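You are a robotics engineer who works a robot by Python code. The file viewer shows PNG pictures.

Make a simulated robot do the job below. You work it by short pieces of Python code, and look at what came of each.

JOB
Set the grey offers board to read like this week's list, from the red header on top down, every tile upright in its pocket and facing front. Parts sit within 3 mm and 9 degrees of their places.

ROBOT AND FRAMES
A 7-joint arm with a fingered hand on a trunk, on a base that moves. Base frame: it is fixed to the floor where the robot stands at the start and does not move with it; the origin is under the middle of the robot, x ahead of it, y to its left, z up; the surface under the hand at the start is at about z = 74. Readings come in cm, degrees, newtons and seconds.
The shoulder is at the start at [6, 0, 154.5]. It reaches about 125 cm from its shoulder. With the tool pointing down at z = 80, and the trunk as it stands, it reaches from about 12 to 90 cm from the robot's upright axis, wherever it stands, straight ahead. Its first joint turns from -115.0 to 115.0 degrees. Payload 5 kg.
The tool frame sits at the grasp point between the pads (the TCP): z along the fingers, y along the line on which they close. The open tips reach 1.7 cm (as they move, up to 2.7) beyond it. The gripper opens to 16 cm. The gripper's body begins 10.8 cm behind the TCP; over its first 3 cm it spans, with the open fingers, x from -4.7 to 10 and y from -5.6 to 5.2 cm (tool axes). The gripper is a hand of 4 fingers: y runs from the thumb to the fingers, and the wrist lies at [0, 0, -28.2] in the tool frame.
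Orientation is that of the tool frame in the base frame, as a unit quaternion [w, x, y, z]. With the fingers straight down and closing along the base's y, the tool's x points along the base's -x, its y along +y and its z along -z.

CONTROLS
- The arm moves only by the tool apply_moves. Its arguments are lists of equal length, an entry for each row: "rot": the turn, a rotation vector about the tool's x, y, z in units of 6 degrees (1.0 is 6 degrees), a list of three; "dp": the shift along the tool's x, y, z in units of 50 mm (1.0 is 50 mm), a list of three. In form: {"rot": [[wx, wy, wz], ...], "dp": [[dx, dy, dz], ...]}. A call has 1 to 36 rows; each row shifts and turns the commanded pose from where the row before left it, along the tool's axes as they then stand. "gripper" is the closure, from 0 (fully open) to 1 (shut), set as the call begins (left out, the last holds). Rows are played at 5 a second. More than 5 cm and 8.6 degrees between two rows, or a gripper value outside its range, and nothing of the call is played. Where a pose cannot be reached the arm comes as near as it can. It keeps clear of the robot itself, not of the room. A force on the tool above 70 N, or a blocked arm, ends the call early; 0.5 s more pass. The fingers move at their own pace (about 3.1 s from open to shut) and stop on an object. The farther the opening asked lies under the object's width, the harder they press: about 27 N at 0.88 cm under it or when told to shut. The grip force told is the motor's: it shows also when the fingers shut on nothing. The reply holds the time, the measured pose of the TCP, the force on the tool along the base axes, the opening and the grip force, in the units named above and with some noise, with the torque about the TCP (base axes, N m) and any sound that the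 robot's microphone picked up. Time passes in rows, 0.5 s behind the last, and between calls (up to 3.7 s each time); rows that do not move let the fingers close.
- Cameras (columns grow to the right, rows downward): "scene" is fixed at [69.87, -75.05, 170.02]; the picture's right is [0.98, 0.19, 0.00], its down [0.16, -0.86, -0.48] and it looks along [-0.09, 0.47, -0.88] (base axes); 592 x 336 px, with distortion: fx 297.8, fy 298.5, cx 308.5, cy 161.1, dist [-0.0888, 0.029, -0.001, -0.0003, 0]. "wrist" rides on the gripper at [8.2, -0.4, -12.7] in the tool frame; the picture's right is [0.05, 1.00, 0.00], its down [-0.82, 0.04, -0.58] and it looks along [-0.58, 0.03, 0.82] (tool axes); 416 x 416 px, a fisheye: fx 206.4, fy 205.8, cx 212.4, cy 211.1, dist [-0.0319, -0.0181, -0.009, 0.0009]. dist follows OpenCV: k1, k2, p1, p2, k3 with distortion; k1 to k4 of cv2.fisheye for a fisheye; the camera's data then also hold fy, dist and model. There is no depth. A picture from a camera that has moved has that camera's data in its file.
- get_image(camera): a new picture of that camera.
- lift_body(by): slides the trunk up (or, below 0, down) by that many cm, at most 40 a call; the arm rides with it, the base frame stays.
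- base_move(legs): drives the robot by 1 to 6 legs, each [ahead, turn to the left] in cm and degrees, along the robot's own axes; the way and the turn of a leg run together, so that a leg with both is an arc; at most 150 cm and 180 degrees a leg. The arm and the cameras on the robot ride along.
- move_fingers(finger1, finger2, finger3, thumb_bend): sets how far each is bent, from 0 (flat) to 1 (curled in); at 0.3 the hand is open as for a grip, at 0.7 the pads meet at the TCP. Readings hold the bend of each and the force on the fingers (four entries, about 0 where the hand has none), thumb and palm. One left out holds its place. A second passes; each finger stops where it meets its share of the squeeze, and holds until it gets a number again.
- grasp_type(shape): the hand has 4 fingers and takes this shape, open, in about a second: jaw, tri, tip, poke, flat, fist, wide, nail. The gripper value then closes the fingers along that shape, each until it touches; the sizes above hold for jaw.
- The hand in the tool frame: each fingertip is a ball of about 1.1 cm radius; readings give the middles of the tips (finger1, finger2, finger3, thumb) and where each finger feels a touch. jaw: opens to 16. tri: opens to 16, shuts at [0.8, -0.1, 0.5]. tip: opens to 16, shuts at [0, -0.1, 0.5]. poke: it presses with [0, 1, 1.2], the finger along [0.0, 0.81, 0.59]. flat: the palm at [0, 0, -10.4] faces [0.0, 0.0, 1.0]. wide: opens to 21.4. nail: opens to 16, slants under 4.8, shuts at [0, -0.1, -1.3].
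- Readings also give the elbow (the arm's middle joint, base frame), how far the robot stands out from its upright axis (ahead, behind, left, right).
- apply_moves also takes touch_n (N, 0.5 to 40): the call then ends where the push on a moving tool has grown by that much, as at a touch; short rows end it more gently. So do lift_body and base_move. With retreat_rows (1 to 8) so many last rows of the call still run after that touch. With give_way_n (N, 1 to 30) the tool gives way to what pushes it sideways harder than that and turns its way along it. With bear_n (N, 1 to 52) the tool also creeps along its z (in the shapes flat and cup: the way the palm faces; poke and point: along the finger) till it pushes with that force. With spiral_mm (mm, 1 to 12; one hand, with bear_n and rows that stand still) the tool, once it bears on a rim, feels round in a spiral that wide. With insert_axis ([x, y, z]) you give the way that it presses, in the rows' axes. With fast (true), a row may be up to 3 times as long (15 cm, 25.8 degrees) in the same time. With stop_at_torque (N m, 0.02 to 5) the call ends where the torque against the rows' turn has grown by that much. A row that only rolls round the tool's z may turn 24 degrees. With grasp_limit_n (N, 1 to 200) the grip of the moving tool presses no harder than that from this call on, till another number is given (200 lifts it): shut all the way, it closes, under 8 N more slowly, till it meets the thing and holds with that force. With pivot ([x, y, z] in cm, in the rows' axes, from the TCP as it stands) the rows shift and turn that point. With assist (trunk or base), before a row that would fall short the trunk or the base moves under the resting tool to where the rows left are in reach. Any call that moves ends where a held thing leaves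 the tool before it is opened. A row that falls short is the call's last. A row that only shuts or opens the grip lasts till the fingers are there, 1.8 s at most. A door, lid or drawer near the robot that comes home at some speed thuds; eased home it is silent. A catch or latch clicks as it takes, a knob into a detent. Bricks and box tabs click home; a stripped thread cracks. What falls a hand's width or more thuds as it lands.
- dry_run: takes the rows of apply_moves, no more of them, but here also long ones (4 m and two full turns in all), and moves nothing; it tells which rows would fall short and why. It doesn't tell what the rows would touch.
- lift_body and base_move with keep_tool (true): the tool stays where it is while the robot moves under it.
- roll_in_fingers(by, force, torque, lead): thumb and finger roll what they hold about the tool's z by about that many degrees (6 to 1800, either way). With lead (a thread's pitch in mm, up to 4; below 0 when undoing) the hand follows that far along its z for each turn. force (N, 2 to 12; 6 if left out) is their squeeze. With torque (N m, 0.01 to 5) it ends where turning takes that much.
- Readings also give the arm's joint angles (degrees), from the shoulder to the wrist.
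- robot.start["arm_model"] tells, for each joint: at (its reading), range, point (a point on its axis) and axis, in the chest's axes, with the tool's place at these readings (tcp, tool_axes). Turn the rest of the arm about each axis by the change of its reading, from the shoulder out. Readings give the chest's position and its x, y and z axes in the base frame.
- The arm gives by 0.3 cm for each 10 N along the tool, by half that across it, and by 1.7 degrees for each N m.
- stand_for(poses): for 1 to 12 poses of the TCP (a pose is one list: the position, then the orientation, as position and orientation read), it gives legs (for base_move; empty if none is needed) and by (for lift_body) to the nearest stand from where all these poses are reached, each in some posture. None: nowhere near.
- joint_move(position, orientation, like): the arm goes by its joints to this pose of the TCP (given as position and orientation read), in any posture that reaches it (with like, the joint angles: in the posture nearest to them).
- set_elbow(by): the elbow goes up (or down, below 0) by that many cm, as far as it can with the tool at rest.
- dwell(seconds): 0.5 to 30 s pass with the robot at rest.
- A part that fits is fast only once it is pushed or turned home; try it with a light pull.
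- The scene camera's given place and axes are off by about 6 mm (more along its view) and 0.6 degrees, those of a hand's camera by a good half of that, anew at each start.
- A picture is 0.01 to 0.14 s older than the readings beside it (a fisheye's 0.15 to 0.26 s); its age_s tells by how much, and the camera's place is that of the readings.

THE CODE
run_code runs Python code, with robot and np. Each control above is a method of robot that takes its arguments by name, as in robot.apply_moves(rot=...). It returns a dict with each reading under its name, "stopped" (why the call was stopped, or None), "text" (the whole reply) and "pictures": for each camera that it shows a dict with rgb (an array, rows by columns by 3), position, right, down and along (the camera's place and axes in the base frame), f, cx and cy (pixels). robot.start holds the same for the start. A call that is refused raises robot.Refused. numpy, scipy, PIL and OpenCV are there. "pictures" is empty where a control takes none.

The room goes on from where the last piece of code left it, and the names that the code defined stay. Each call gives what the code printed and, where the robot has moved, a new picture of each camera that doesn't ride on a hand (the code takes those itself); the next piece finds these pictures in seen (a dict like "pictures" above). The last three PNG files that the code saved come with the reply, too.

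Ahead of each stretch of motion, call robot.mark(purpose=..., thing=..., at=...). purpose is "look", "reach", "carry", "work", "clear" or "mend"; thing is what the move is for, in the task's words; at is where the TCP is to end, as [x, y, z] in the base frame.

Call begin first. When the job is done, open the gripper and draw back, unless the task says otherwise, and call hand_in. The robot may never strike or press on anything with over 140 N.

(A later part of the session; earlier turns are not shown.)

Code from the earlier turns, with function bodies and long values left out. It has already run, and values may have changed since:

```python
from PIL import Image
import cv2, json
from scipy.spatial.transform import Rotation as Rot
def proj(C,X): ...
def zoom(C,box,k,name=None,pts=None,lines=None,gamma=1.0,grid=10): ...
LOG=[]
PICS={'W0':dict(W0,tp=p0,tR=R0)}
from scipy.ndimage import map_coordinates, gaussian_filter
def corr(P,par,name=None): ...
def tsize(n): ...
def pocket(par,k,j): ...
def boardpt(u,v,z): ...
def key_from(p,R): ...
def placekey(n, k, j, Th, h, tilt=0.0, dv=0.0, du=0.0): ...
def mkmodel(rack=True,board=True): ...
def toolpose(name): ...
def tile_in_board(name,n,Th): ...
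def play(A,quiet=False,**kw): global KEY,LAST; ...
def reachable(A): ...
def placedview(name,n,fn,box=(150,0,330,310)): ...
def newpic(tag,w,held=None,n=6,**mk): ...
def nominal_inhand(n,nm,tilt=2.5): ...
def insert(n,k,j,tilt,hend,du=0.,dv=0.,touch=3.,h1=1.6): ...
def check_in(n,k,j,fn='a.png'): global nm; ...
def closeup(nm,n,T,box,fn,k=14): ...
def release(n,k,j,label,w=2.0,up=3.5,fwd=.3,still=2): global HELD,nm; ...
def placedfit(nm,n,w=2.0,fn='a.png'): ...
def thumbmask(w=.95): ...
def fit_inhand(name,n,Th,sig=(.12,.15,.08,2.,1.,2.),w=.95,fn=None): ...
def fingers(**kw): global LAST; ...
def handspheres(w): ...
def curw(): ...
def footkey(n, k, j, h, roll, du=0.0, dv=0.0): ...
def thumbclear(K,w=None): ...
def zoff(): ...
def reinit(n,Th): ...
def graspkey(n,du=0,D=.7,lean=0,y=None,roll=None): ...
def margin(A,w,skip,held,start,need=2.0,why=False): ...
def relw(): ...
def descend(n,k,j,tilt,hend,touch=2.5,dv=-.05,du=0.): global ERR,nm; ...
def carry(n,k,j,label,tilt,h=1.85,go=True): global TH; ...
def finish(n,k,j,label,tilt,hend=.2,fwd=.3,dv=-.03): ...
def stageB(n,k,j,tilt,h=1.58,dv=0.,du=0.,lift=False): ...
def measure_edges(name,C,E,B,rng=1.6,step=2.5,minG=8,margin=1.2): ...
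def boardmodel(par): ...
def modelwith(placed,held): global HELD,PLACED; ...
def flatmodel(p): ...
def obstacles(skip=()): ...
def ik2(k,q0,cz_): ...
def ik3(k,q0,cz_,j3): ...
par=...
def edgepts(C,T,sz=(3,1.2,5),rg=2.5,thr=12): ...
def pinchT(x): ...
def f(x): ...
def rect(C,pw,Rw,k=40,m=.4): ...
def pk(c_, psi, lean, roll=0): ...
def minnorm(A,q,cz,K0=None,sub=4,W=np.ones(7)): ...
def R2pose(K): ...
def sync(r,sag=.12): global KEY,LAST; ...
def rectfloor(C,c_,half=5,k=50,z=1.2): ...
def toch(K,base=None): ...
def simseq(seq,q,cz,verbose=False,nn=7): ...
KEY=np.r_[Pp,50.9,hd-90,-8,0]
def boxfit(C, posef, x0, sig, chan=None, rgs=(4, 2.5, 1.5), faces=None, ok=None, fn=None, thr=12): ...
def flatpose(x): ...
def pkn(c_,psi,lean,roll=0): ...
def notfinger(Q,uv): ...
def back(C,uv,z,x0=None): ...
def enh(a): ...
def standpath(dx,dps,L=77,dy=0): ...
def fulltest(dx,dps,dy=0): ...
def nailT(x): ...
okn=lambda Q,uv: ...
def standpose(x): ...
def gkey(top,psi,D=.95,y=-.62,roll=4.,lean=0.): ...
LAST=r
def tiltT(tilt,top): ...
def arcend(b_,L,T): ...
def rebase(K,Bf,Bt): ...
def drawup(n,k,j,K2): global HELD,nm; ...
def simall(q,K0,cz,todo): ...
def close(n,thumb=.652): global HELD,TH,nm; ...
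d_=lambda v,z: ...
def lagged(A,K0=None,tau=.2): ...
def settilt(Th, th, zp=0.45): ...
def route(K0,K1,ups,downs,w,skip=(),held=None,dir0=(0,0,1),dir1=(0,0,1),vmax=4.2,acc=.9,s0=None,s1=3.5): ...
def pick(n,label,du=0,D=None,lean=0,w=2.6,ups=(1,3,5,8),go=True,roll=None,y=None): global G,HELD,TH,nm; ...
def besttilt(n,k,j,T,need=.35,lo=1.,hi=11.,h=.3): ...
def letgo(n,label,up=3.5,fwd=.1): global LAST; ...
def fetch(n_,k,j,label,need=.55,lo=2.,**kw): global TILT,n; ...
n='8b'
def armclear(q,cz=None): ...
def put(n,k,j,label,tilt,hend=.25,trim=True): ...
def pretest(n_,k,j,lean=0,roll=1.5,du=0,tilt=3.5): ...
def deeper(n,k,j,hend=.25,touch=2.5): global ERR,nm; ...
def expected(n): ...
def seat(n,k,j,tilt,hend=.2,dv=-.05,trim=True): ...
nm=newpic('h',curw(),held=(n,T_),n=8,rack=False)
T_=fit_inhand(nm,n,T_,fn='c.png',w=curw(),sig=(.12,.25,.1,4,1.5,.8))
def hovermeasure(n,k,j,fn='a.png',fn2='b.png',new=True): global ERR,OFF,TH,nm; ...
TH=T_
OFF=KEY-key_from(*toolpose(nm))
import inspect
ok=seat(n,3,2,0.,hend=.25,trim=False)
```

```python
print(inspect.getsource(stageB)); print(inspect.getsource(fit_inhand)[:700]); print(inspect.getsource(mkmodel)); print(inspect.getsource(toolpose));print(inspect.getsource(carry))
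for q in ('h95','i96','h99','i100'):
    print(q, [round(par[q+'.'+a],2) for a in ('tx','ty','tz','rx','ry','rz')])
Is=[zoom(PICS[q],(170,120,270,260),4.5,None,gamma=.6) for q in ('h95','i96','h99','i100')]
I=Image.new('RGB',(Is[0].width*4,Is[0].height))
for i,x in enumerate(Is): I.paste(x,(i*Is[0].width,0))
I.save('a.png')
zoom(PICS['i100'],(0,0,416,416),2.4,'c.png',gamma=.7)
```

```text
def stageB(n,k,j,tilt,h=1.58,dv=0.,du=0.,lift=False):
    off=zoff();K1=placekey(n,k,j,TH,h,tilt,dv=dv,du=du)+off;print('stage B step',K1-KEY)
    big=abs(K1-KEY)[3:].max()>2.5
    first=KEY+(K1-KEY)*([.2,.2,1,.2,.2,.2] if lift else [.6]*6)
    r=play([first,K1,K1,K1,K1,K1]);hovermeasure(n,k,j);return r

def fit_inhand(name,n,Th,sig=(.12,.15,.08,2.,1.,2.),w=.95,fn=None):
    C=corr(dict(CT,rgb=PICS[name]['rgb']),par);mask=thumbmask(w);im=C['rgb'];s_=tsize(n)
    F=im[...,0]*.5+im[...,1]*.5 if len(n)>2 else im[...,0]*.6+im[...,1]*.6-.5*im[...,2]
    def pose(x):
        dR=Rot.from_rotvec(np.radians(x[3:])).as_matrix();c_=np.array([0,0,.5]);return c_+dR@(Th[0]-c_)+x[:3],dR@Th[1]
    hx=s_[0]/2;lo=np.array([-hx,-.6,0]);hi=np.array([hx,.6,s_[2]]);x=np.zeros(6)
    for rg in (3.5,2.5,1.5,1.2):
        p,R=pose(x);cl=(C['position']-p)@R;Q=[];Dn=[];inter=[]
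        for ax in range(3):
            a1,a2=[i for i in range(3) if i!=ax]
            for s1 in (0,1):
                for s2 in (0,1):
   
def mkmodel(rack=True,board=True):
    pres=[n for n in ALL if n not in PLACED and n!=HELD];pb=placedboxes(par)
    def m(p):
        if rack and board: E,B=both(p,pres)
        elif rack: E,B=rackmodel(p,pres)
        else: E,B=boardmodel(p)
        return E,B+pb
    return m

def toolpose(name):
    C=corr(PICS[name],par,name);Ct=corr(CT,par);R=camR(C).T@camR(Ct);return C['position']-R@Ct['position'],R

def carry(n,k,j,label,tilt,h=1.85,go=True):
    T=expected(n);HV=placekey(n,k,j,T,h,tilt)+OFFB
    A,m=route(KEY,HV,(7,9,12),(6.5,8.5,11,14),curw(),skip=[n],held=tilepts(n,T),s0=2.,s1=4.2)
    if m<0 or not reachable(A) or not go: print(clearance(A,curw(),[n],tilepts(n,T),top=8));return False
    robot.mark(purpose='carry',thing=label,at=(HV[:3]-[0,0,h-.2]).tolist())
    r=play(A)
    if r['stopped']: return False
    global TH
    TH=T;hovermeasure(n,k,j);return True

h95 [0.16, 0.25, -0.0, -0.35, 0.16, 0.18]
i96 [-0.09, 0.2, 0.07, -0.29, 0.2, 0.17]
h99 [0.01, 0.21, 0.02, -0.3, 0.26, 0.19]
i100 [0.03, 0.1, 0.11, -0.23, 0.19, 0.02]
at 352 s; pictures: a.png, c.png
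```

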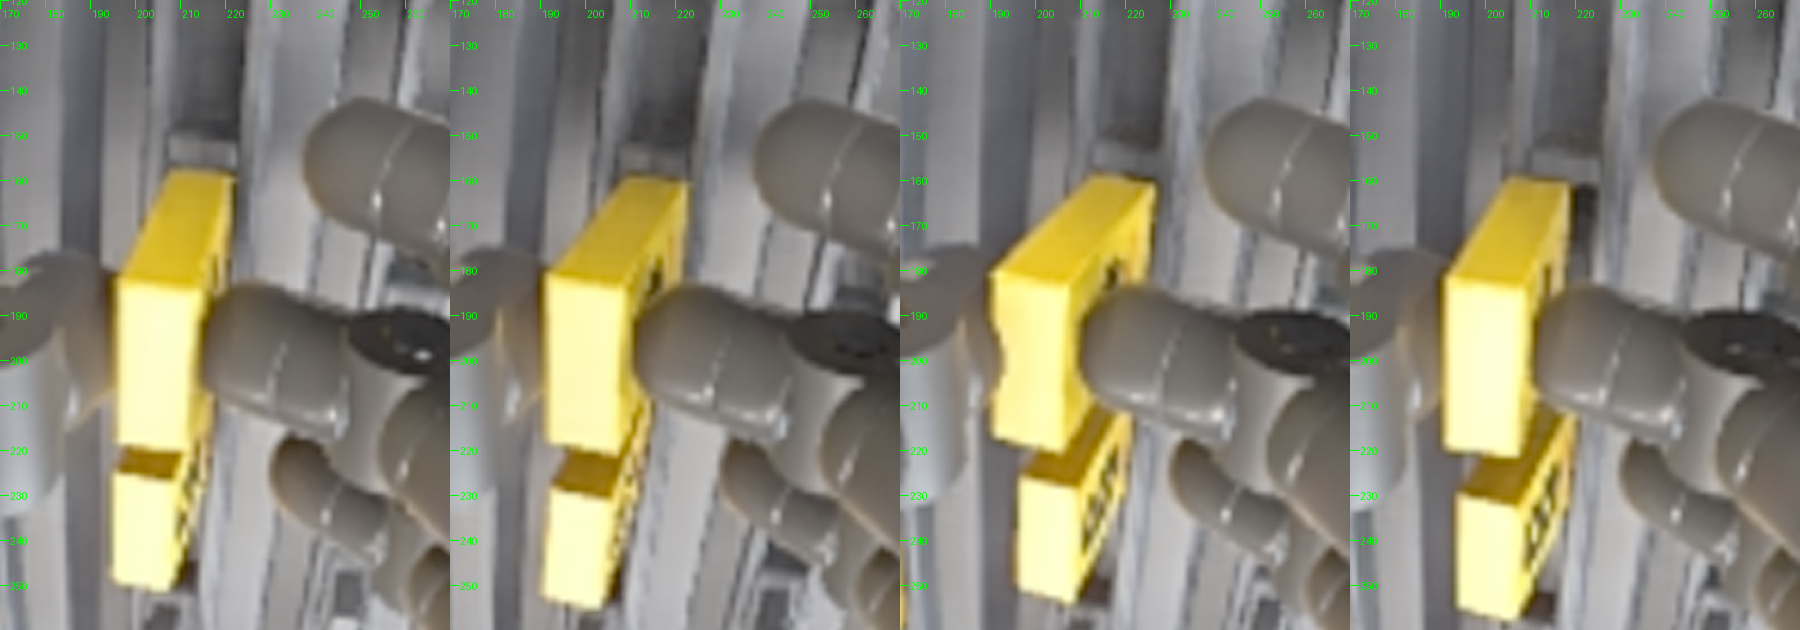

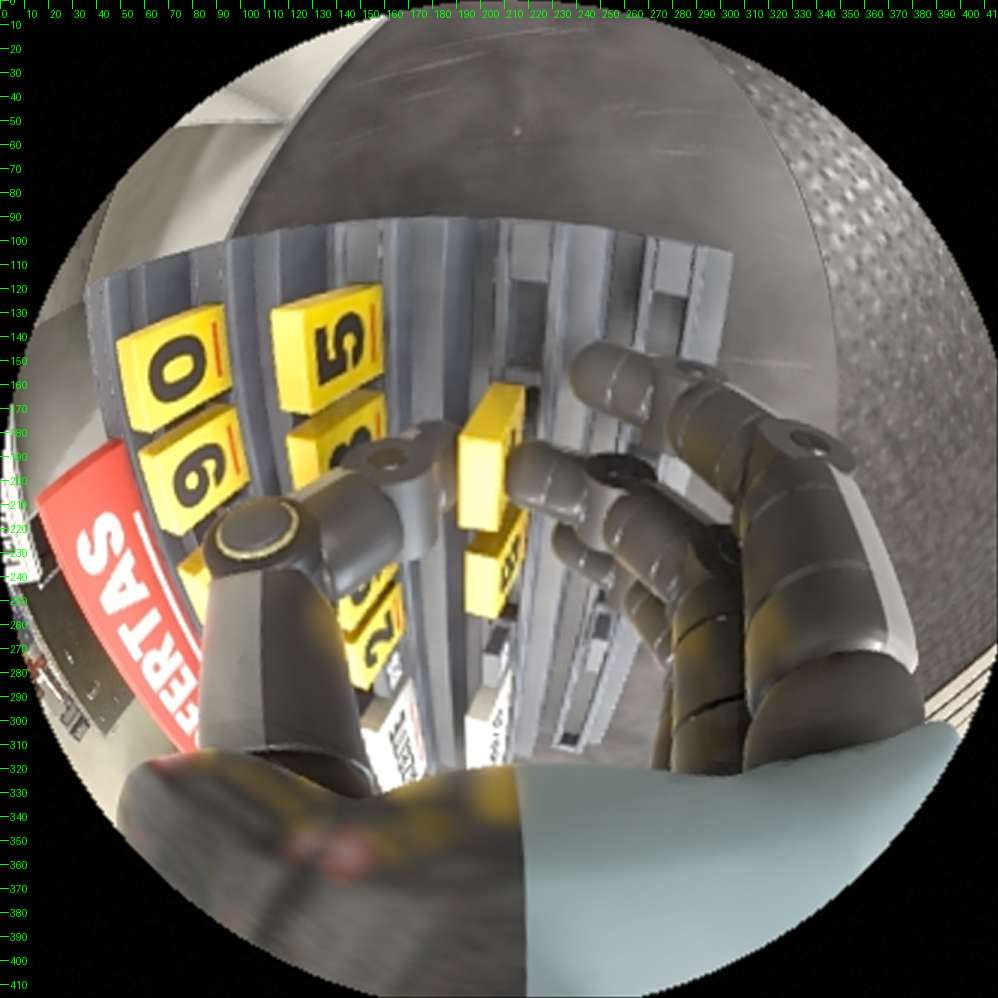

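```python
Is=[zoom(PICS[q],(180,130,250,240),4.3,None,gamma=.6) for q in ('h94','h95','i96','h97','h98','h99','i100')]
I=Image.new('RGB',(Is[0].width*7,Is[0].height))
for i,x in enumerate(Is): I.paste(x,(i*Is[0].width,0))
I.save('a.png')
dR=Rot.from_rotvec(np.radians([9,0,0])).as_matrix();c_=np.array([0,-.9,.3])
T0=(c_+dR@(TH[0]-c_),dR@TH[1])
T1=fit_inhand('i100',n,T0,sig=(.15,.25,.15,4.,2.,3.))
T1=fit_inhand('i100',n,T1,sig=(.15,.25,.15,4.,2.,3.),fn='b.png')
pb,ang=tile_in_board('i100',n,T1);print(pb-pocket(par,3,2),ang)
for r in LOG[-8:]: print(r['time'],r['position'],r['contact_force'],r['finger forces'],r['fingertips'][1],r['fingertips'][3],r.get('touch'))
```

```text
inhand n 53 rms 0.18 top [-0.02 -1.01 -0.69] bottom [-0.32 -0.25  4.24] rot [-8.75 -3.4   0.84] sd [0.03 0.01 0.06 0.22 0.27 0.42]
inhand n 53 rms 0.18 top [-0.   -1.01 -0.73] bottom [-0.31 -0.26  4.21] rot [-8.68 -3.49  0.94] sd [0.03 0.01 0.06 0.22 0.27 0.42]
[-0.04  0.48  1.25] [-0.52 -1.16  8.25]
338.2 [27.18, 2.34, 79.17] [-0.3, -0.1, 0.2] [0.0, 0.1, 0.0, 0.1, 0.0, 0.0] [0.01, 2.28, 0.58] [-0.01, -2.53, 0.35] None
339.5 [27.19, 2.37, 79.15] [-0.7, 0.6, -0.3] [0.0, 3.3, 0.0, 0.0, 3.6, 0.0] [-0.07, 0.66, 0.06] [0.07, -2.52, 0.51] [None, [0.05, -0.17, 0.09], None, [-0.02, -1.36, 0.17]]
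344.8 [77.1, -46.35, 83.93] [0.2, 0.4, -0.3] [0.1, 6.0, 0.0, 0.0, 6.0, 0.0] [-0.07, 0.66, 0.06] [0.07, -2.34, 0.34] [None, [-0.03, -0.09, 0.18], None, [-0.07, -1.28, 0.19]]
346.0 [76.99, -46.4, 83.65] [-0.1, -0.3, -0.2] [0.0, 6.0, 0.1, 0.0, 6.0, 0.1] [-0.07, 0.66, 0.06] [0.07, -2.34, 0.34] [None, [-0.02, -0.12, 0.21], None, [-0.06, -1.29, 0.14]]
347.4 [76.88, -46.34, 83.26] [0.3, 0.5, 0.3] [0.1, 2.6, 0.0, 0.0, 2.8, 0.0] [0.01, 0.52, -0.03] [-0.04, -2.51, 0.62] [None, [0.0, -0.44, 0.2], None, [-0.04, -1.59, 0.21]]
349.1 [76.99, -46.34, 83.6] [-0.6, -0.2, 0.4] [0.1, 5.8, 0.0, 0.0, 5.8, 0.1] [-0.02, 0.54, -0.02] [-0.04, -2.42, 0.57] [None, [0.01, -0.28, 0.21], None, [0.02, -1.42, 0.4]]
350.8 [76.94, -46.26, 83.62] [-0.2, 0.1, 0.1] [0.0, 7.3, 0.1, 0.1, 7.1, 0.1] [0.03, 0.56, 0.03] [0.05, -2.22, 0.58] [None, [0.02, -0.23, 0.18], None, [-0.01, -1.44, 0.34]]
352.2 [76.92, -46.28, 83.06] [0.3, -1.1, 3.0] [0.0, 6.2, 0.0, 0.0, 6.8, 0.0] [-0.03, 0.52, 0.05] [0.03, -2.45, 0.5] [None, [0.09, -0.29, 0.11], None, [0.03, -1.45, 0.39]]
at 352 s; pictures: b.png
```

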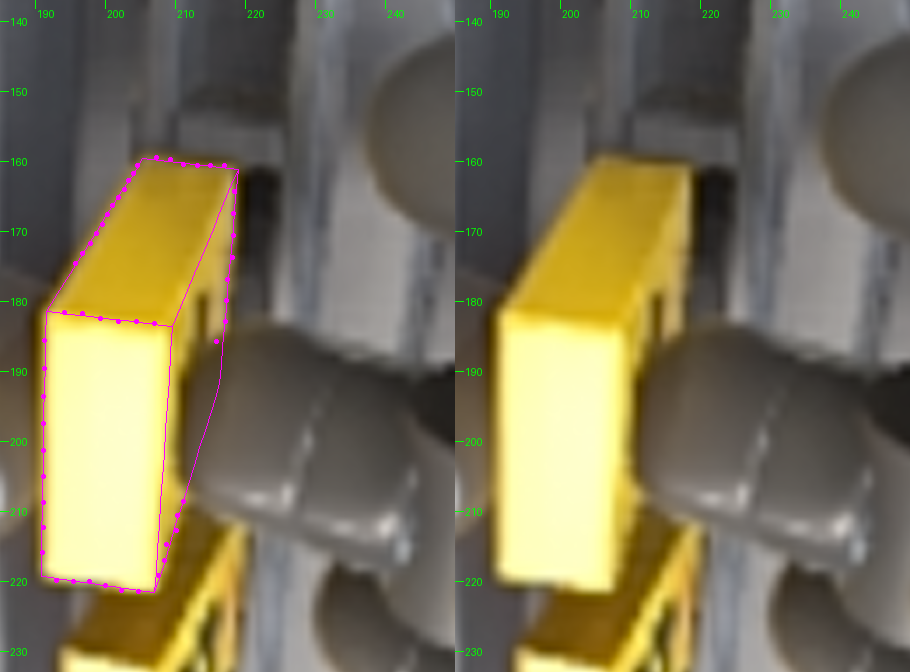

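```python
TH=T1
TILT=besttilt(n,3,2,TH,.55,lo=2.);print('tilt',TILT)
print(KEY,LAST['position'],OFF,zoff())
OFF=KEY-key_from(*toolpose('i100'));print(OFF)
K1=placekey(n,3,2,TH,1.65,TILT)+zoff();print(K1-KEY, thumbclear(K1-zoff()))
print([ (t_,thumbclear(placekey(n,3,2,TH,.25,t_))[0]) for t_ in (0,1,2,3,4,5)])
```

```text
tilt 3.0
[ 76.89 -45.98  83.06 -97.51   2.4   16.47] [76.92, -46.28, 83.06] [ 0.01  0.13 -0.11 -0.28 -0.25 -0.68] [ 0.01  0.13 -0.1  -0.28 -0.25 -0.68]
[ 0.    0.16  0.08 -0.02 -0.17 -0.45]
[-0.05 -0.11  0.34  0.67  1.08 -5.28] [(1.06, 'thumb', 'P8b', 0.0), (1.57, 'f3', 'P6b', 0.0), (1.84, 'thumb', 'board7', 0.0)]
[(0, (0.1, 'thumb', 'P8b', 0.0)), (1, (0.24, 'thumb', 'P8b', 0.0)), (2, (0.39, 'thumb', 'P8b', 0.0)), (3, (0.53, 'thumb', 'P8b', 0.0)), (4, (0.68, 'thumb', 'P8b', 0.0)), (5, (0.82, 'thumb', 'P8b', 0.0))]
at 352 s; pictures: none, as the robot has not moved
```

```python
robot.mark(purpose='mend',thing='4 of 6,49',at=[76.9,-46.3,82.2])
TILT=3.5
r=stageB(n,3,2,TILT,h=1.68,lift=True,dv=-.04)
print(r['fingertips'],r['finger forces'],r.get('touch'))
```

```text
stage B step [-0.06 -0.18  0.36  0.67  1.09 -4.78]
t 353.6   p [76.84, -46.48, 83.23] err [ 0.01 -0.31 -0.19] F [-0.4, 0.1, -0.7] w 3.95 ff [0.0, 7.2, 0.1, 0.0, 7.1, 0.1]
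   j [6.6, 98.9, -52.7, 56.7, 86.2, 62.5, 27.9] tips [[2.97, 2.27, 0.74], [0.03, 0.69, 0.0], [-3.05, 2.38, 0.59], [-0.05, -2.16, 0.51]] [None, [-0.08, -0.12, 0.06], None, [-0.05, -1.35, 0.42]]
h101 [0.03, 0.14, -0.08, -0.18, 0.14, 0.12]
inhand n 53 rms 0.22 top [ 0.01 -0.72 -0.7 ] bottom [-0.27 -0.11  4.26] rot [-7.   -3.26  0.39] sd [0.03 0.01 0.05 0.21 0.26 0.38]
>> bottom - pocket [ 0.03 -0.17  1.4 ] yaw lean tilt [0.75 0.22 5.25]
   off [ 0.01  0.16  0.1  -0.17 -0.09 -0.54]
[[2.97, 2.27, 0.74], [0.03, 0.69, 0.0], [-3.05, 2.38, 0.59], [-0.05, -2.16, 0.51]] [0.0, 7.2, 0.1, 0.0, 7.1, 0.1] [None, [-0.08, -0.12, 0.06], None, [-0.05, -1.35, 0.42]]
at 354 s; pictures: scene, a.png, b.png
```

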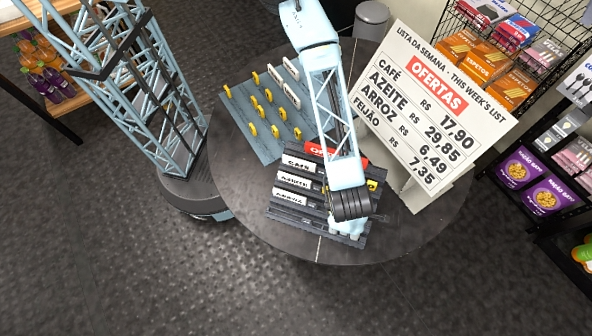

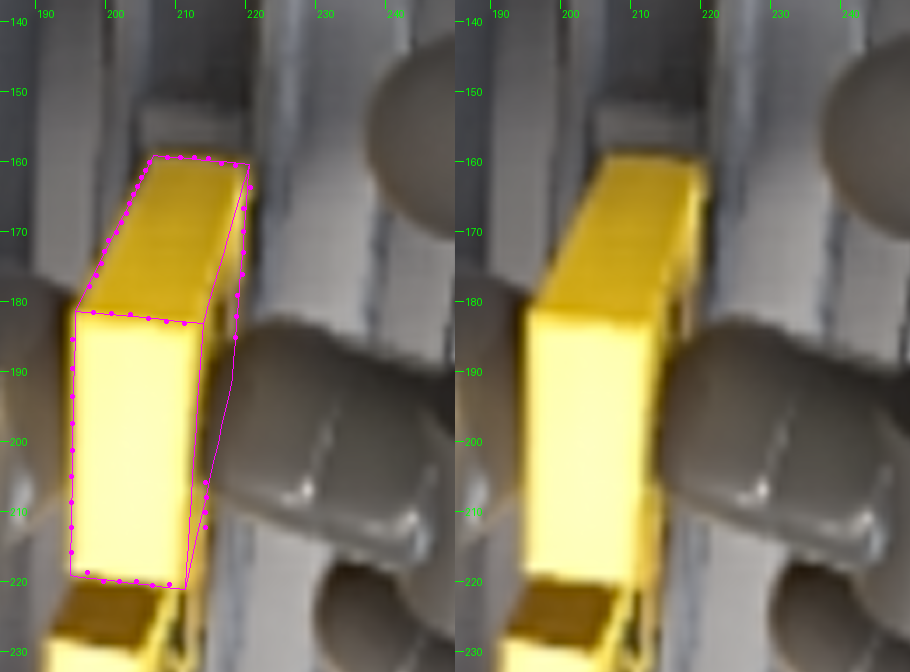

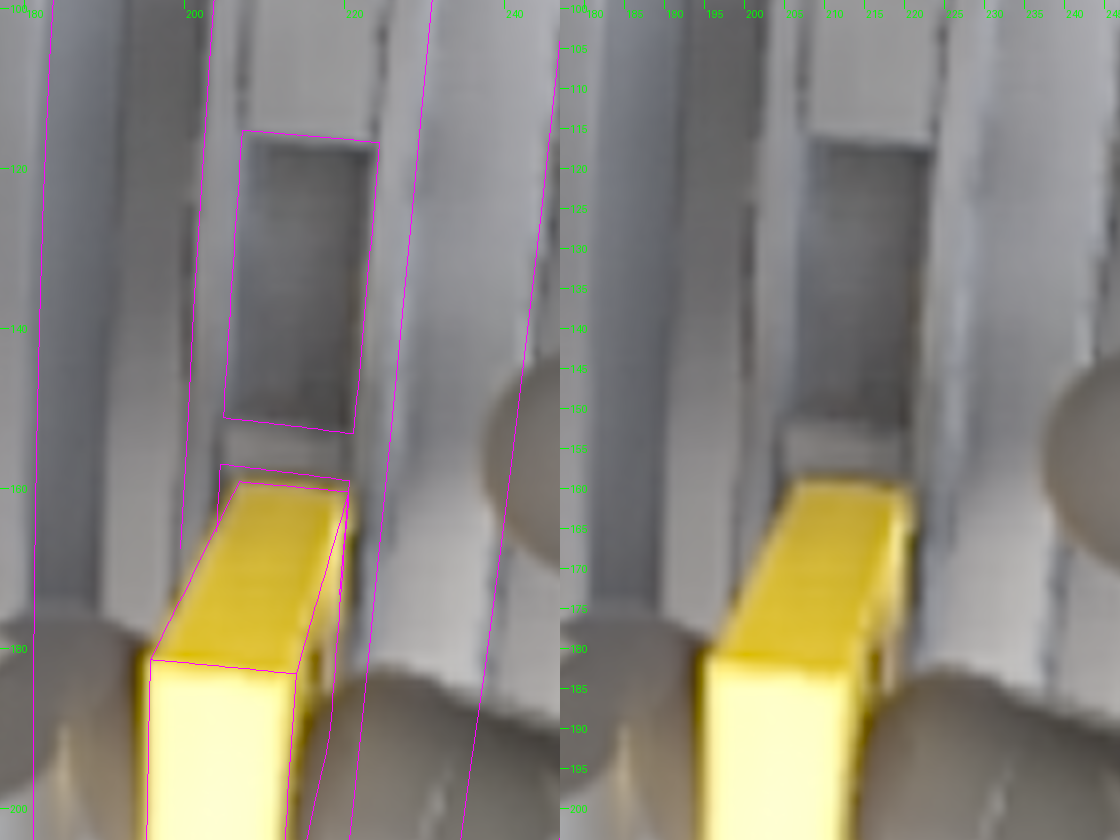

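```python
for r in LOG[-40:]: print(r['time'],r['position'],r['contact_force'],r['finger forces'],r['fingertips'][1],r['fingertips'][3])
print(LAST['text'])
ref=None
for i in range(4):
    g=robot.get_image(camera='wrist');im=g['pictures']['wrist']['rgb'][150:230,185:230,1].astype(np.float32)
    if ref is None: ref=im
    print(g.get('time'),cv2.findTransformECC(gaussian_filter(ref,.7),gaussian_filter(im,.7),np.eye(2,3,dtype=np.float32),cv2.MOTION_TRANSLATION)[1][:,2],g.get('fingertips'),g.get('finger forces'))
```

```text
265.4 [72.7, -40.89, 86.87] [0.0, -0.1, -0.1] [0.1, 6.5, 0.1, 0.1, 6.3, 0.0] [-0.05, 0.71, 0.11] [0.05, -2.23, 0.33]
266.6 [72.88, -40.77, 86.72] [-0.8, -0.3, 0.4] [0.0, 6.4, 0.0, 0.0, 6.4, 0.0] [-0.05, 0.71, 0.11] [0.05, -2.23, 0.33]
268.2 [72.86, -40.69, 85.07] [-0.3, 1.3, 0.5] [0.0, 6.2, 0.0, 0.1, 6.7, 0.1] [-0.05, 0.71, 0.11] [0.05, -2.23, 0.33]
269.4 [72.86, -40.7, 85.07] [0.1, -0.2, -0.3] [0.0, 0.1, 0.0, 0.0, 0.1, 0.0] [0.09, 2.23, 0.46] [0.12, -2.85, 0.42]
270.8 [72.9, -40.92, 88.69] [0.3, 0.1, 0.7] [0.1, 0.0, 0.0, 0.0, 0.0, 0.0] [0.08, 2.38, 0.59] [0.12, -2.85, 0.42]
276.6 [26.1, -6.18, 79.18] [0.4, -0.2, -1.4] [0.0, 0.0, 0.1, 0.0, 0.0, 0.0] [0.02, 2.28, 0.63] [0.01, -2.59, 0.36]
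277.9 [26.13, -6.14, 79.2] [0.7, 0.5, 0.4] [0.0, 2.7, 0.0, 0.0, 3.3, 0.1] [0.02, 0.65, 0.01] [0.03, -2.56, 0.48]
282.9 [77.63, -41.66, 86.58] [0.4, 0.1, -0.3] [0.0, 6.1, 0.0, 0.0, 6.1, 0.0] [0.06, 0.8, 0.04] [-0.02, -2.21, 0.54]
284.2 [77.4, -41.33, 86.53] [0.0, -0.2, 0.1] [0.1, 6.1, 0.0, 0.0, 6.2, 0.0] [0.06, 0.8, 0.04] [-0.02, -2.21, 0.54]
285.7 [77.65, -41.19, 85.12] [0.2, 0.1, -0.1] [0.1, 6.2, 0.0, 0.0, 6.1, 0.0] [0.06, 0.8, 0.04] [-0.02, -2.21, 0.54]
287.0 [77.64, -41.19, 85.13] [-0.6, -0.3, -0.1] [0.1, 0.0, 0.1, 0.0, 0.0, 0.0] [-0.03, 2.18, 0.54] [0.03, -2.9, 0.44]
288.5 [77.39, -41.51, 88.66] [0.2, 0.0, 0.3] [0.0, 0.0, 0.1, 0.0, 0.0, 0.0] [-0.04, 2.45, 0.77] [0.03, -2.9, 0.44]
293.3 [30.83, -1.69, 79.22] [-0.2, 0.2, 0.2] [0.0, 0.1, 0.0, 0.0, 0.1, 0.0] [0.0, 2.38, 0.65] [0.02, -2.6, 0.39]
294.6 [30.83, -1.69, 79.24] [1.3, -0.3, -0.5] [0.0, 3.5, 0.0, 0.1, 3.9, 0.1] [0.04, 0.63, -0.04] [-0.01, -2.49, 0.49]
300.1 [81.15, -41.93, 86.75] [0.7, -0.5, -0.8] [0.0, 6.9, 0.0, 0.1, 6.8, 0.1] [-0.07, 0.63, -0.05] [-0.01, -2.29, 0.42]
301.9 [81.25, -41.97, 85.62] [0.7, 0.4, -0.7] [0.0, 6.6, 0.0, 0.0, 6.9, 0.1] [-0.07, 0.63, -0.05] [-0.01, -2.29, 0.42]
302.8 [81.18, -41.95, 85.46] [0.0, 1.1, -0.8] [0.0, 6.5, 0.0, 0.0, 6.8, 0.0] [-0.07, 0.63, -0.05] [-0.01, -2.29, 0.42]
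304.1 [81.2, -41.97, 85.44] [0.4, -0.7, 0.1] [0.0, 0.1, 0.0, 0.0, 0.0, 0.1] [0.04, 2.2, 0.39] [0.07, -2.94, 0.39]
305.4 [81.24, -42.08, 88.92] [-0.3, 0.4, 0.2] [0.0, 0.1, 0.0, 0.0, 0.0, 0.0] [-0.01, 2.4, 0.67] [0.07, -2.94, 0.39]
309.8 [54.85, 4.68, 79.16] [0.6, 1.0, 0.0] [0.0, 0.1, 0.0, 0.0, 0.1, 0.0] [-0.06, 2.24, 0.62] [-0.04, -2.56, 0.41]
311.2 [54.82, 4.65, 79.18] [-1.7, -0.7, 0.2] [3.9, 4.3, 3.2, 0.0, 11.0, 0.0] [0.03, 1.53, 0.6] [-0.02, -1.69, 0.33]
315.6 [58.34, -43.39, 84.03] [0.1, 0.6, -0.6] [3.9, 4.1, 3.5, 0.0, 11.4, 0.1] [-0.05, 1.42, 0.6] [-0.02, -1.69, 0.33]
317.1 [58.47, -43.25, 82.67] [0.2, 0.6, 0.7] [4.1, 4.1, 3.4, 0.0, 12.4, 0.1] [-0.05, 1.42, 0.6] [-0.02, -1.69, 0.33]
318.3 [58.45, -43.27, 82.65] [0.0, 0.4, 0.2] [0.1, 0.0, 0.0, 0.0, 0.3, 0.0] [-0.04, 1.58, 0.63] [-0.04, -2.04, 0.47]
319.7 [58.46, -43.27, 85.89] [0.3, 0.2, 0.4] [0.1, 0.1, 0.0, 0.0, 0.1, 0.0] [0.03, 1.85, 0.57] [0.01, -2.07, 0.4]
323.2 [42.19, -13.68, 79.17] [-0.4, 0.0, 0.0] [0.2, 0.0, 0.0, 0.1, 0.0, 0.0] [-0.01, 2.32, 0.54] [0.04, -2.58, 0.39]
324.5 [42.21, -13.67, 79.14] [0.5, 0.7, -0.5] [0.0, 4.5, 0.0, 0.0, 4.5, 0.0] [-0.03, 0.66, 0.05] [0.0, -2.45, 0.45]
328.8 [71.92, -45.73, 83.84] [-0.7, -0.2, -0.6] [0.0, 5.7, 0.0, 0.0, 5.7, 0.0] [-0.05, 0.77, 0.03] [-0.05, -2.28, 0.41]
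330.4 [72.13, -45.54, 82.26] [-0.3, 0.6, -0.6] [0.0, 5.8, 0.0, 0.0, 5.9, 0.0] [-0.05, 0.77, 0.03] [-0.05, -2.28, 0.41]
331.7 [72.12, -45.56, 82.28] [1.3, 0.1, 0.0] [0.0, 0.0, 0.0, 0.1, 0.0, 0.1] [-0.01, 2.26, 0.56] [0.0, -2.9, 0.34]
333.0 [72.08, -45.53, 85.87] [-0.2, 0.4, 0.6] [0.0, 0.1, 0.0, 0.1, 0.1, 0.1] [0.01, 2.45, 0.76] [0.0, -2.9, 0.34]
338.2 [27.18, 2.34, 79.17] [-0.3, -0.1, 0.2] [0.0, 0.1, 0.0, 0.1, 0.0, 0.0] [0.01, 2.28, 0.58] [-0.01, -2.53, 0.35]
339.5 [27.19, 2.37, 79.15] [-0.7, 0.6, -0.3] [0.0, 3.3, 0.0, 0.0, 3.6, 0.0] [-0.07, 0.66, 0.06] [0.07, -2.52, 0.51]
344.8 [77.1, -46.35, 83.93] [0.2, 0.4, -0.3] [0.1, 6.0, 0.0, 0.0, 6.0, 0.0] [-0.07, 0.66, 0.06] [0.07, -2.34, 0.34]
346.0 [76.99, -46.4, 83.65] [-0.1, -0.3, -0.2] [0.0, 6.0, 0.1, 0.0, 6.0, 0.1] [-0.07, 0.66, 0.06] [0.07, -2.34, 0.34]
347.4 [76.88, -46.34, 83.26] [0.3, 0.5, 0.3] [0.1, 2.6, 0.0, 0.0, 2.8, 0.0] [0.01, 0.52, -0.03] [-0.04, -2.51, 0.62]
349.1 [76.99, -46.34, 83.6] [-0.6, -0.2, 0.4] [0.1, 5.8, 0.0, 0.0, 5.8, 0.1] [-0.02, 0.54, -0.02] [-0.04, -2.42, 0.57]
350.8 [76.94, -46.26, 83.62] [-0.2, 0.1, 0.1] [0.0, 7.3, 0.1, 0.1, 7.1, 0.1] [0.03, 0.56, 0.03] [0.05, -2.22, 0.58]
352.2 [76.92, -46.28, 83.06] [0.3, -1.1, 3.0] [0.0, 6.2, 0.0, 0.0, 6.8, 0.0] [-0.03, 0.52, 0.05] [0.03, -2.45, 0.5]
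353.6 [76.84, -46.48, 83.23] [-0.4, 0.1, -0.7] [0.0, 7.2, 0.1, 0.0, 7.1, 0.1] [0.03, 0.69, 0.0] [-0.05, -2.16, 0.51]
time: 353.6
position: [76.84, -46.48, 83.23]
orientation: [-0.1, 0.992, -0.061, 0.037]
contact_force: [-0.4, 0.1, -0.7]
mean force: [0.22, -0.11, -0.16]
wrist_torque: [0.04, -0.01, -0.03]
gripper_width: 3.95
gripper_force: 7.1
shape: fingers
bend: [0.64, 0.73, 0.63, 0.66]
finger forces: [0.0, 7.2, 0.1, 0.0, 7.1, 0.1]
fingertips: [[2.97, 2.27, 0.74], [0.03, 0.69, 0.0], [-3.05, 2.38, 0.59], [-0.05, -2.16, 0.51]]
touch: [-, [-0.08, -0.12, 0.06], -, [-0.05, -1.35, 0.42]]
joint angles: [6.6, 98.9, -52.7, 56.7, 86.2, 62.5, 27.9]
elbow: [53.76, -19.66, 136.78]
joints allow a turn about the tool's z of: [140.0, -200.0]
trunk travel left (down, up): [-82.7, 16.3]
robot x, y, heading: [-0.14, -8.78, -1.7]
stands out: [87.7, 31.0, 35.0, 47.0]
chest position: [-0.07, -8.94, 147.17]
chest axes: [[0.9994, -0.0339, -0.0001], [0.0339, 0.9994, 0.0001], [0.0001, -0.0001, 1.0]]
None [0. 0.] None None
None [-0.   -0.02] None None
None [ 0.01 -0.04] None None
None [0.   0.03] None None
at 354 s; pictures: none, as the robot has not moved
```

```python
robot.mark(purpose='carry',thing='4 of 6,49',at=[76.85,-46.35,82.2])
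r,ok=descend(n,3,2,4.,.28,dv=-.04,touch=3.);print(ok)
```

```text
first step [ 0.01  0.22  0.02 -0.78 -0.24 -1.25] end clearance [(0.52, 'thumb', 'P8b', 0.0), (0.98, 'thumb', 'board6', 0.0), (1.27, 'thumb', 'board7', 0.0)]
t 355.2   p [76.87, -46.14, 81.98] err [ 0.03 -0.23 -0.33] F [0.4, 0.7, 1.2] w 3.95 ff [0.0, 7.1, 0.1, 0.0, 7.2, 0.0]
   j [6.0, 99.7, -52.4, 56.4, 86.1, 60.7, 29.3] tips [[2.97, 2.27, 0.74], [0.03, 0.69, 0.0], [-3.05, 2.38, 0.59], [-0.05, -2.16, 0.51]] [None, [0.0, -0.1, 0.13], None, [0.03, -1.28, 0.4]]
i102 [0.08, 0.24, -0.03, -0.17, 0.31, 0.0]
>> foot - pocket [-0.02  0.03  0.35] yaw lean tilt [-0.11  0.06  3.99]
   top face shift px [ 0.02 -0.29]
True
at 355 s; pictures: scene, b.png
```

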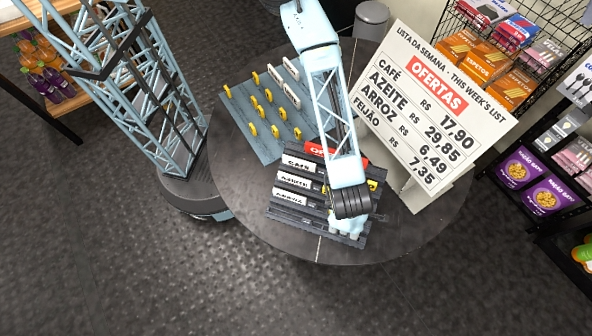

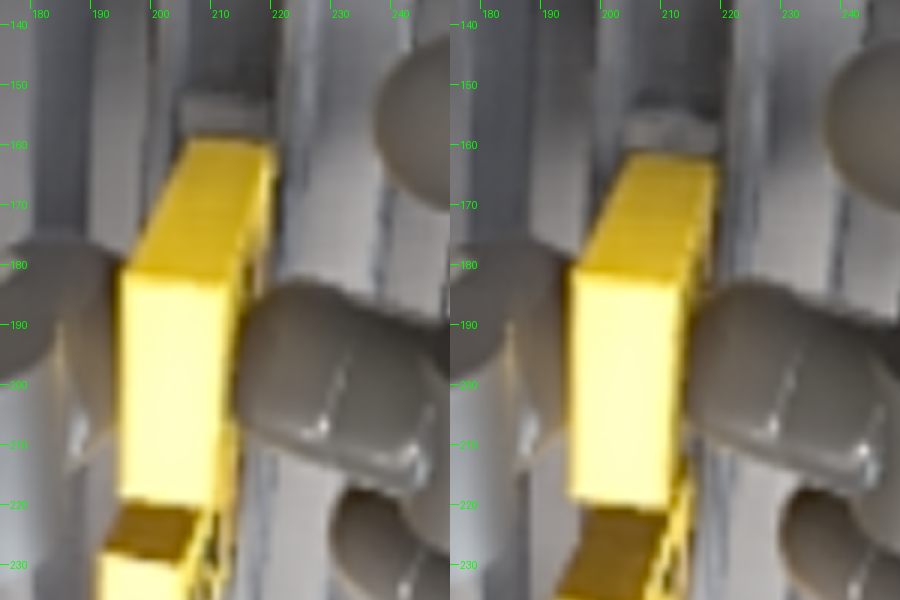

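```python
ok,K2=letgo(n,'4 of 6,49');print(ok)
if ok: drawup(n,3,2,K2)
print(pretest('9c',3,3))
```

```text
t 356.4 None p [76.84, -46.16, 81.96] w 4.54 gf 0.0 ff [0.1, 0.0, 0.1, 0.0, 0.1, 0.0] bend [0.64, 0.65, 0.63, 0.62] 
   tips [[2.97, 2.27, 0.74], [-0.01, 2.19, 0.39], [-3.05, 2.38, 0.59], [0.07, -2.97, 0.41]] 
True
draw-up clearance [(-0.09, 'thumb', 'P8b', 0.0), (0.46, 'thumb', 'board7', 0.0)]
t 357.9   p [76.7, -46.13, 85.61] err [-0.13 -0.12 -0.2 ] F [0.6, 0.2, 0.1] w 4.52 ff [0.0, 0.0, 0.0, 0.0, 0.0, 0.1]
r103 [0.03, 0.02, 0.13, -0.26, 0.06, 0.0]
9c 24 every row is in reach
  end j [ 13. 102. -52.  39.  77.  66.  42.] arm to list 17.8
True
at 358 s; pictures: scene, a.png
```

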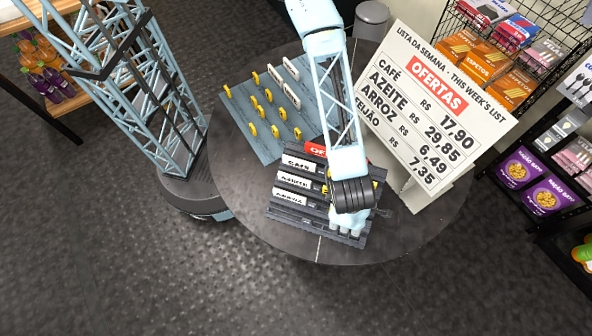

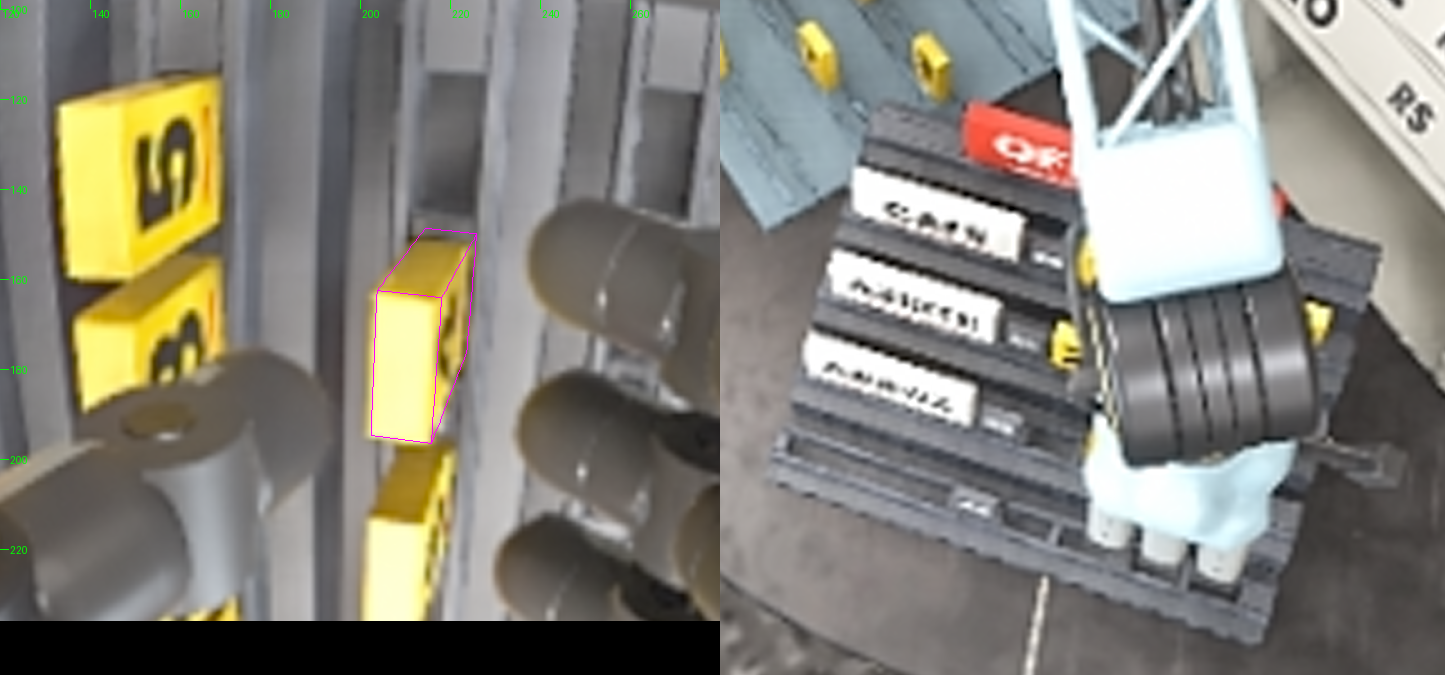

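```python
fetch('9c',3,3,'9 of 6,49',roll=2.)
```

```text
route margin 0.16 rows 18 via [ 76.83 -46.01  86.81] [ 59.62 -41.03  94.22] [ 37.67 -17.85  86.55] list (15.68, 'thumb', 'liststand', 0.0)
at grasp [(2.93, 'f1', 'rack', 0.0), (2.93, 'f2', 'rack', 0.0), (2.93, 'f3', 'rack', 0.0), (3.22, 'thumb', 'rack', 0.0)]
t 361.7   p [37.6, -18.09, 79.08] err [-0.07 -0.24 -0.47] F [0.6, 0.0, -0.5] w 2.68 ff [0.0, 0.0, 0.0, 0.1, 0.0, 0.0]
   j [-26.0, 92.4, -29.0, 126.3, 139.2, 49.1, 11.8] tips [[3.0, 2.39, 0.64], [-0.01, 2.35, 0.6], [-3.05, 2.38, 0.59], [-0.02, -2.56, 0.43]] 
g104 [-0.16, 0.25, -0.33, 0.01, -0.16, -0.13]
grasp err uvz [-0.05  0.13 -0.22] [0.1  0.08 0.08] off [-0.18 -0.08 -0.03]
t 363.0 None p [37.58, -18.09, 79.13] w 4.16 gf 3.9 ff [0.0, 3.4, 0.1, 0.0, 3.7, 0.0] bend [0.64, 0.73, 0.63, 0.65] 
   tips [[3.0, 2.39, 0.64], [0.0, 0.7, -0.01], [-3.05, 2.38, 0.59], [0.01, -2.39, 0.47]] [None, [-0.03, -0.19, 0.08], None, [-0.01, -1.38, 0.28]]
c105 [-0.21, 0.12, -0.1, -0.15, -0.1, -0.11]
inhand n 55 rms 0.26 top [-0.14 -0.79 -0.21] bottom [-0.12  0.18  4.7 ] rot [-11.15   0.15  -0.26] sd [0.03 0.01 0.05 0.24 0.32 0.45]
tilt 2.0
route margin 0.0 rows 21 via [ 37.67 -17.85  86.55] [ 59.16 -32.14  98.48] [ 80.65 -46.44  95.41] list (13.23, 'thumb', 'liststand', 20.7)
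t 367.7   p [80.56, -46.62, 84.08] err [-0.09 -0.18 -0.33] F [0.2, 0.2, -0.4] w 4.0 ff [0.0, 5.8, 0.0, 0.0, 5.9, 0.0]
   j [12.1, 100.5, -50.4, 41.3, 75.2, 65.8, 41.7] tips [[3.0, 2.39, 0.64], [0.0, 0.7, -0.01], [-3.05, 2.38, 0.59], [-0.04, -2.27, 0.35]] [None, [0.01, -0.06, 0.13], None, [-0.02, -1.31, 0.07]]
h106 [-0.08, 0.05, -0.03, 0.1, 0.23, 0.17]
inhand n 49 rms 0.23 top [-0.08 -0.68 -0.21] bottom [-0.13  0.21  4.71] rot [-10.24  -0.6    0.37] sd [0.03 0.01 0.07 0.23 0.29 0.39]
>> bottom - pocket [-0.07  0.09  1.9 ] yaw lean tilt [-0.5  -0.83  2.98]
   off [ 0.01  0.03  0.11 -0.06  0.01 -0.58]
tilt now 2.0
at 368 s; pictures: scene, c.png, a.png, b.png
```

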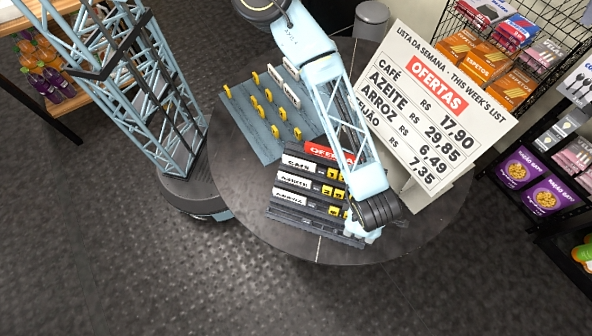

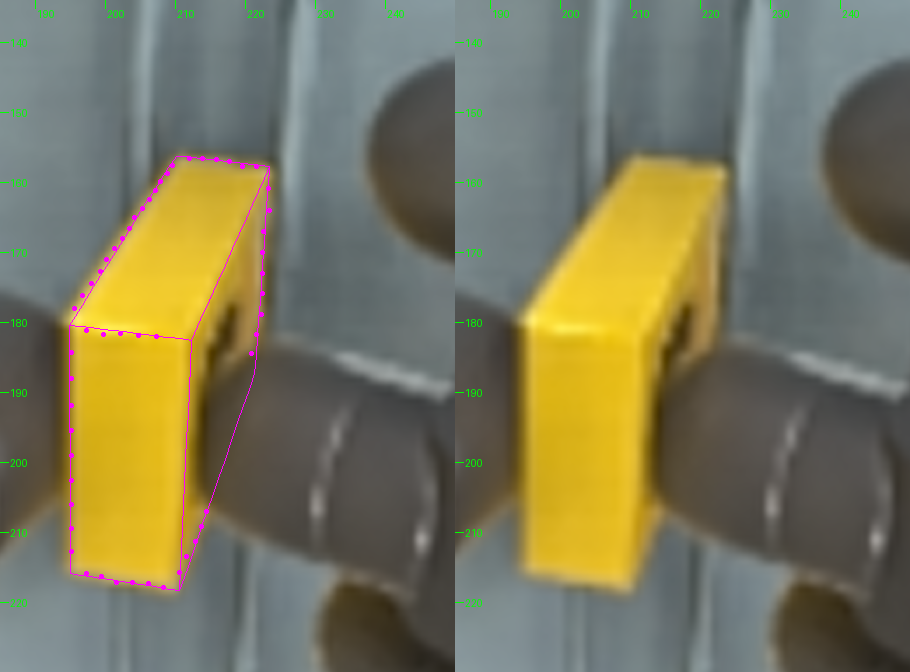

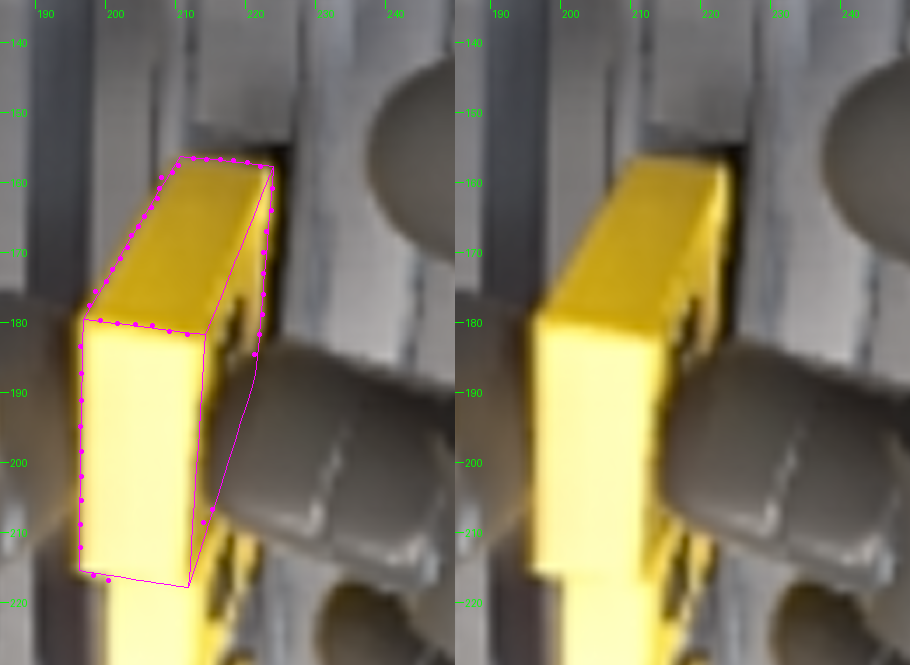

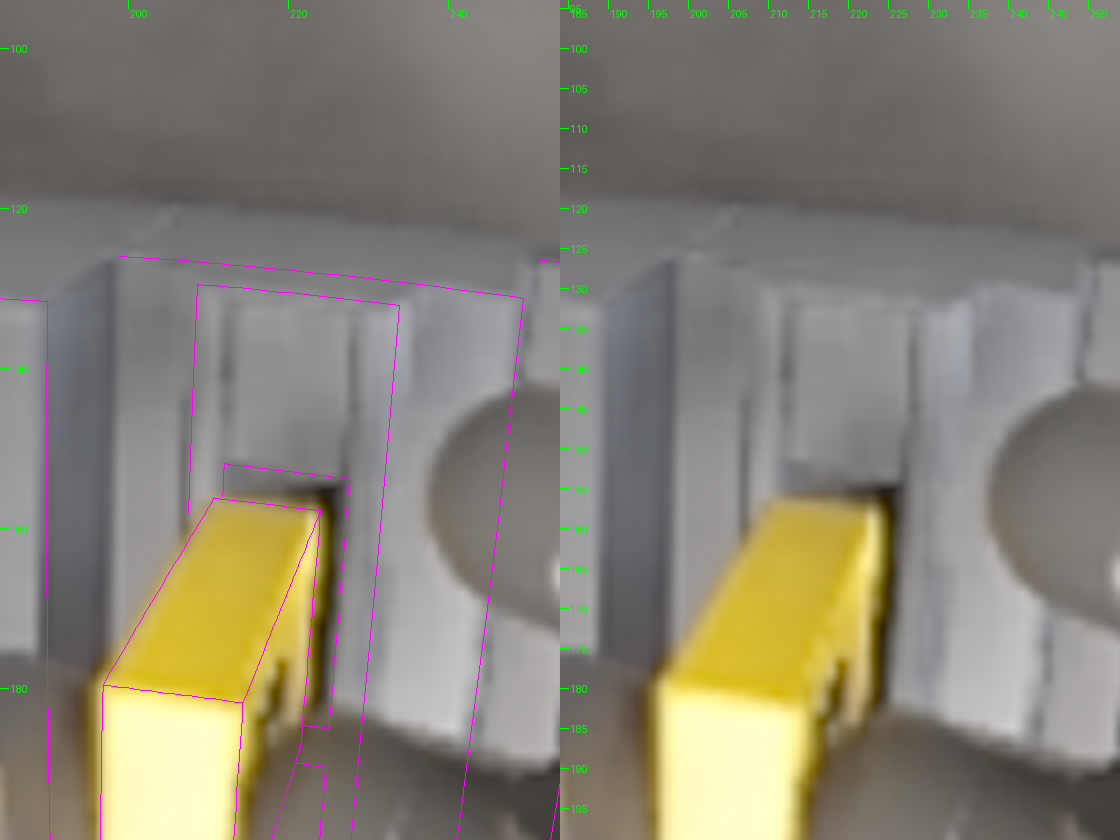

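```python
print(put(n,3,3,'9 of 6,49',2.5,trim=False))
```

```text
first step [-0.01 -0.12 -0.19  0.65  0.85 -0.49] end clearance [(0.72, 'thumb', 'P5a', 0.0), (1.28, 'thumb', 'P4', 0.0), (1.32, 'thumb', 'board7', 0.0)]
t 369.5 STOP: stopped in row 6: the force on the tool changed by as much as was aske p [80.68, -46.7, 83.23] err [ 0.04 -0.16 -0.  ] F [0.5, 0.7, 0.0] w 4.23 ff [0.0, 3.4, 0.0, 0.0, 3.6, 0.0]
   j [12.2, 101.1, -50.1, 40.9, 75.1, 64.2, 41.2] tips [[3.0, 2.39, 0.64], [0.05, 0.46, -0.06], [-3.05, 2.38, 0.59], [0.04, -2.53, 0.5]] [None, [0.05, -0.33, 0.12], None, [0.06, -1.45, 0.2]]
i107 [0.07, -0.01, -0.08, -0.05, 0.36, 0.35]
>> foot - pocket [ 0.15 -0.05  0.84] yaw lean tilt [0.05 0.03 2.36]
   top face shift px [-4.88  1.03]
NOT in
False
at 369 s; pictures: scene, b.png
```

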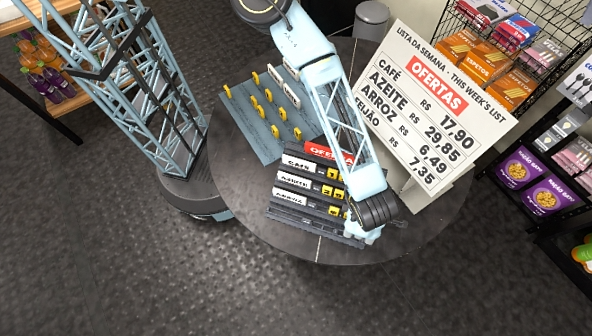

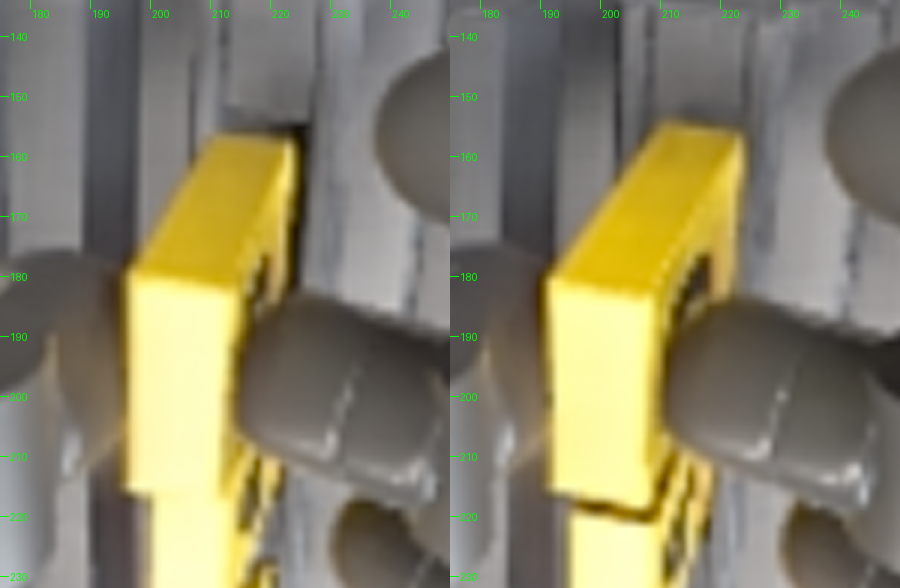

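```python
T0=(TH[0]+[0,-.3,-.1],TH[1])
dR=Rot.from_rotvec(np.radians([-3,3,0])).as_matrix();T0=(T0[0],dR@T0[1])
T1=fit_inhand('i107',n,T0,sig=(.2,.25,.2,4.,4.,1.5),w=curw())
T1=fit_inhand('i107',n,T1,sig=(.2,.25,.2,4.,4.,1.5),w=curw(),fn='a.png')
pb,ang=tile_in_board('i107',n,T1);print(pb-pocket(par,3,3),ang)
closeup('i107',n,T1,(180,120,250,230),'b.png',8)
```

```text
inhand n 56 rms 0.23 top [-0.04 -0.98 -0.41] bottom [0.13 0.17 4.45] rot [-13.29   2.01   0.63] sd [0.03 0.01 0.06 0.25 0.27 0.43]
inhand n 56 rms 0.23 top [-0.02 -0.98 -0.43] bottom [0.14 0.16 4.43] rot [-13.22   1.95   0.68] sd [0.03 0.01 0.06 0.25 0.27 0.42]
[ 0.41 -0.06  1.12] [-0.56  2.52 -0.59]
at 369 s; pictures: a.png, b.png
```

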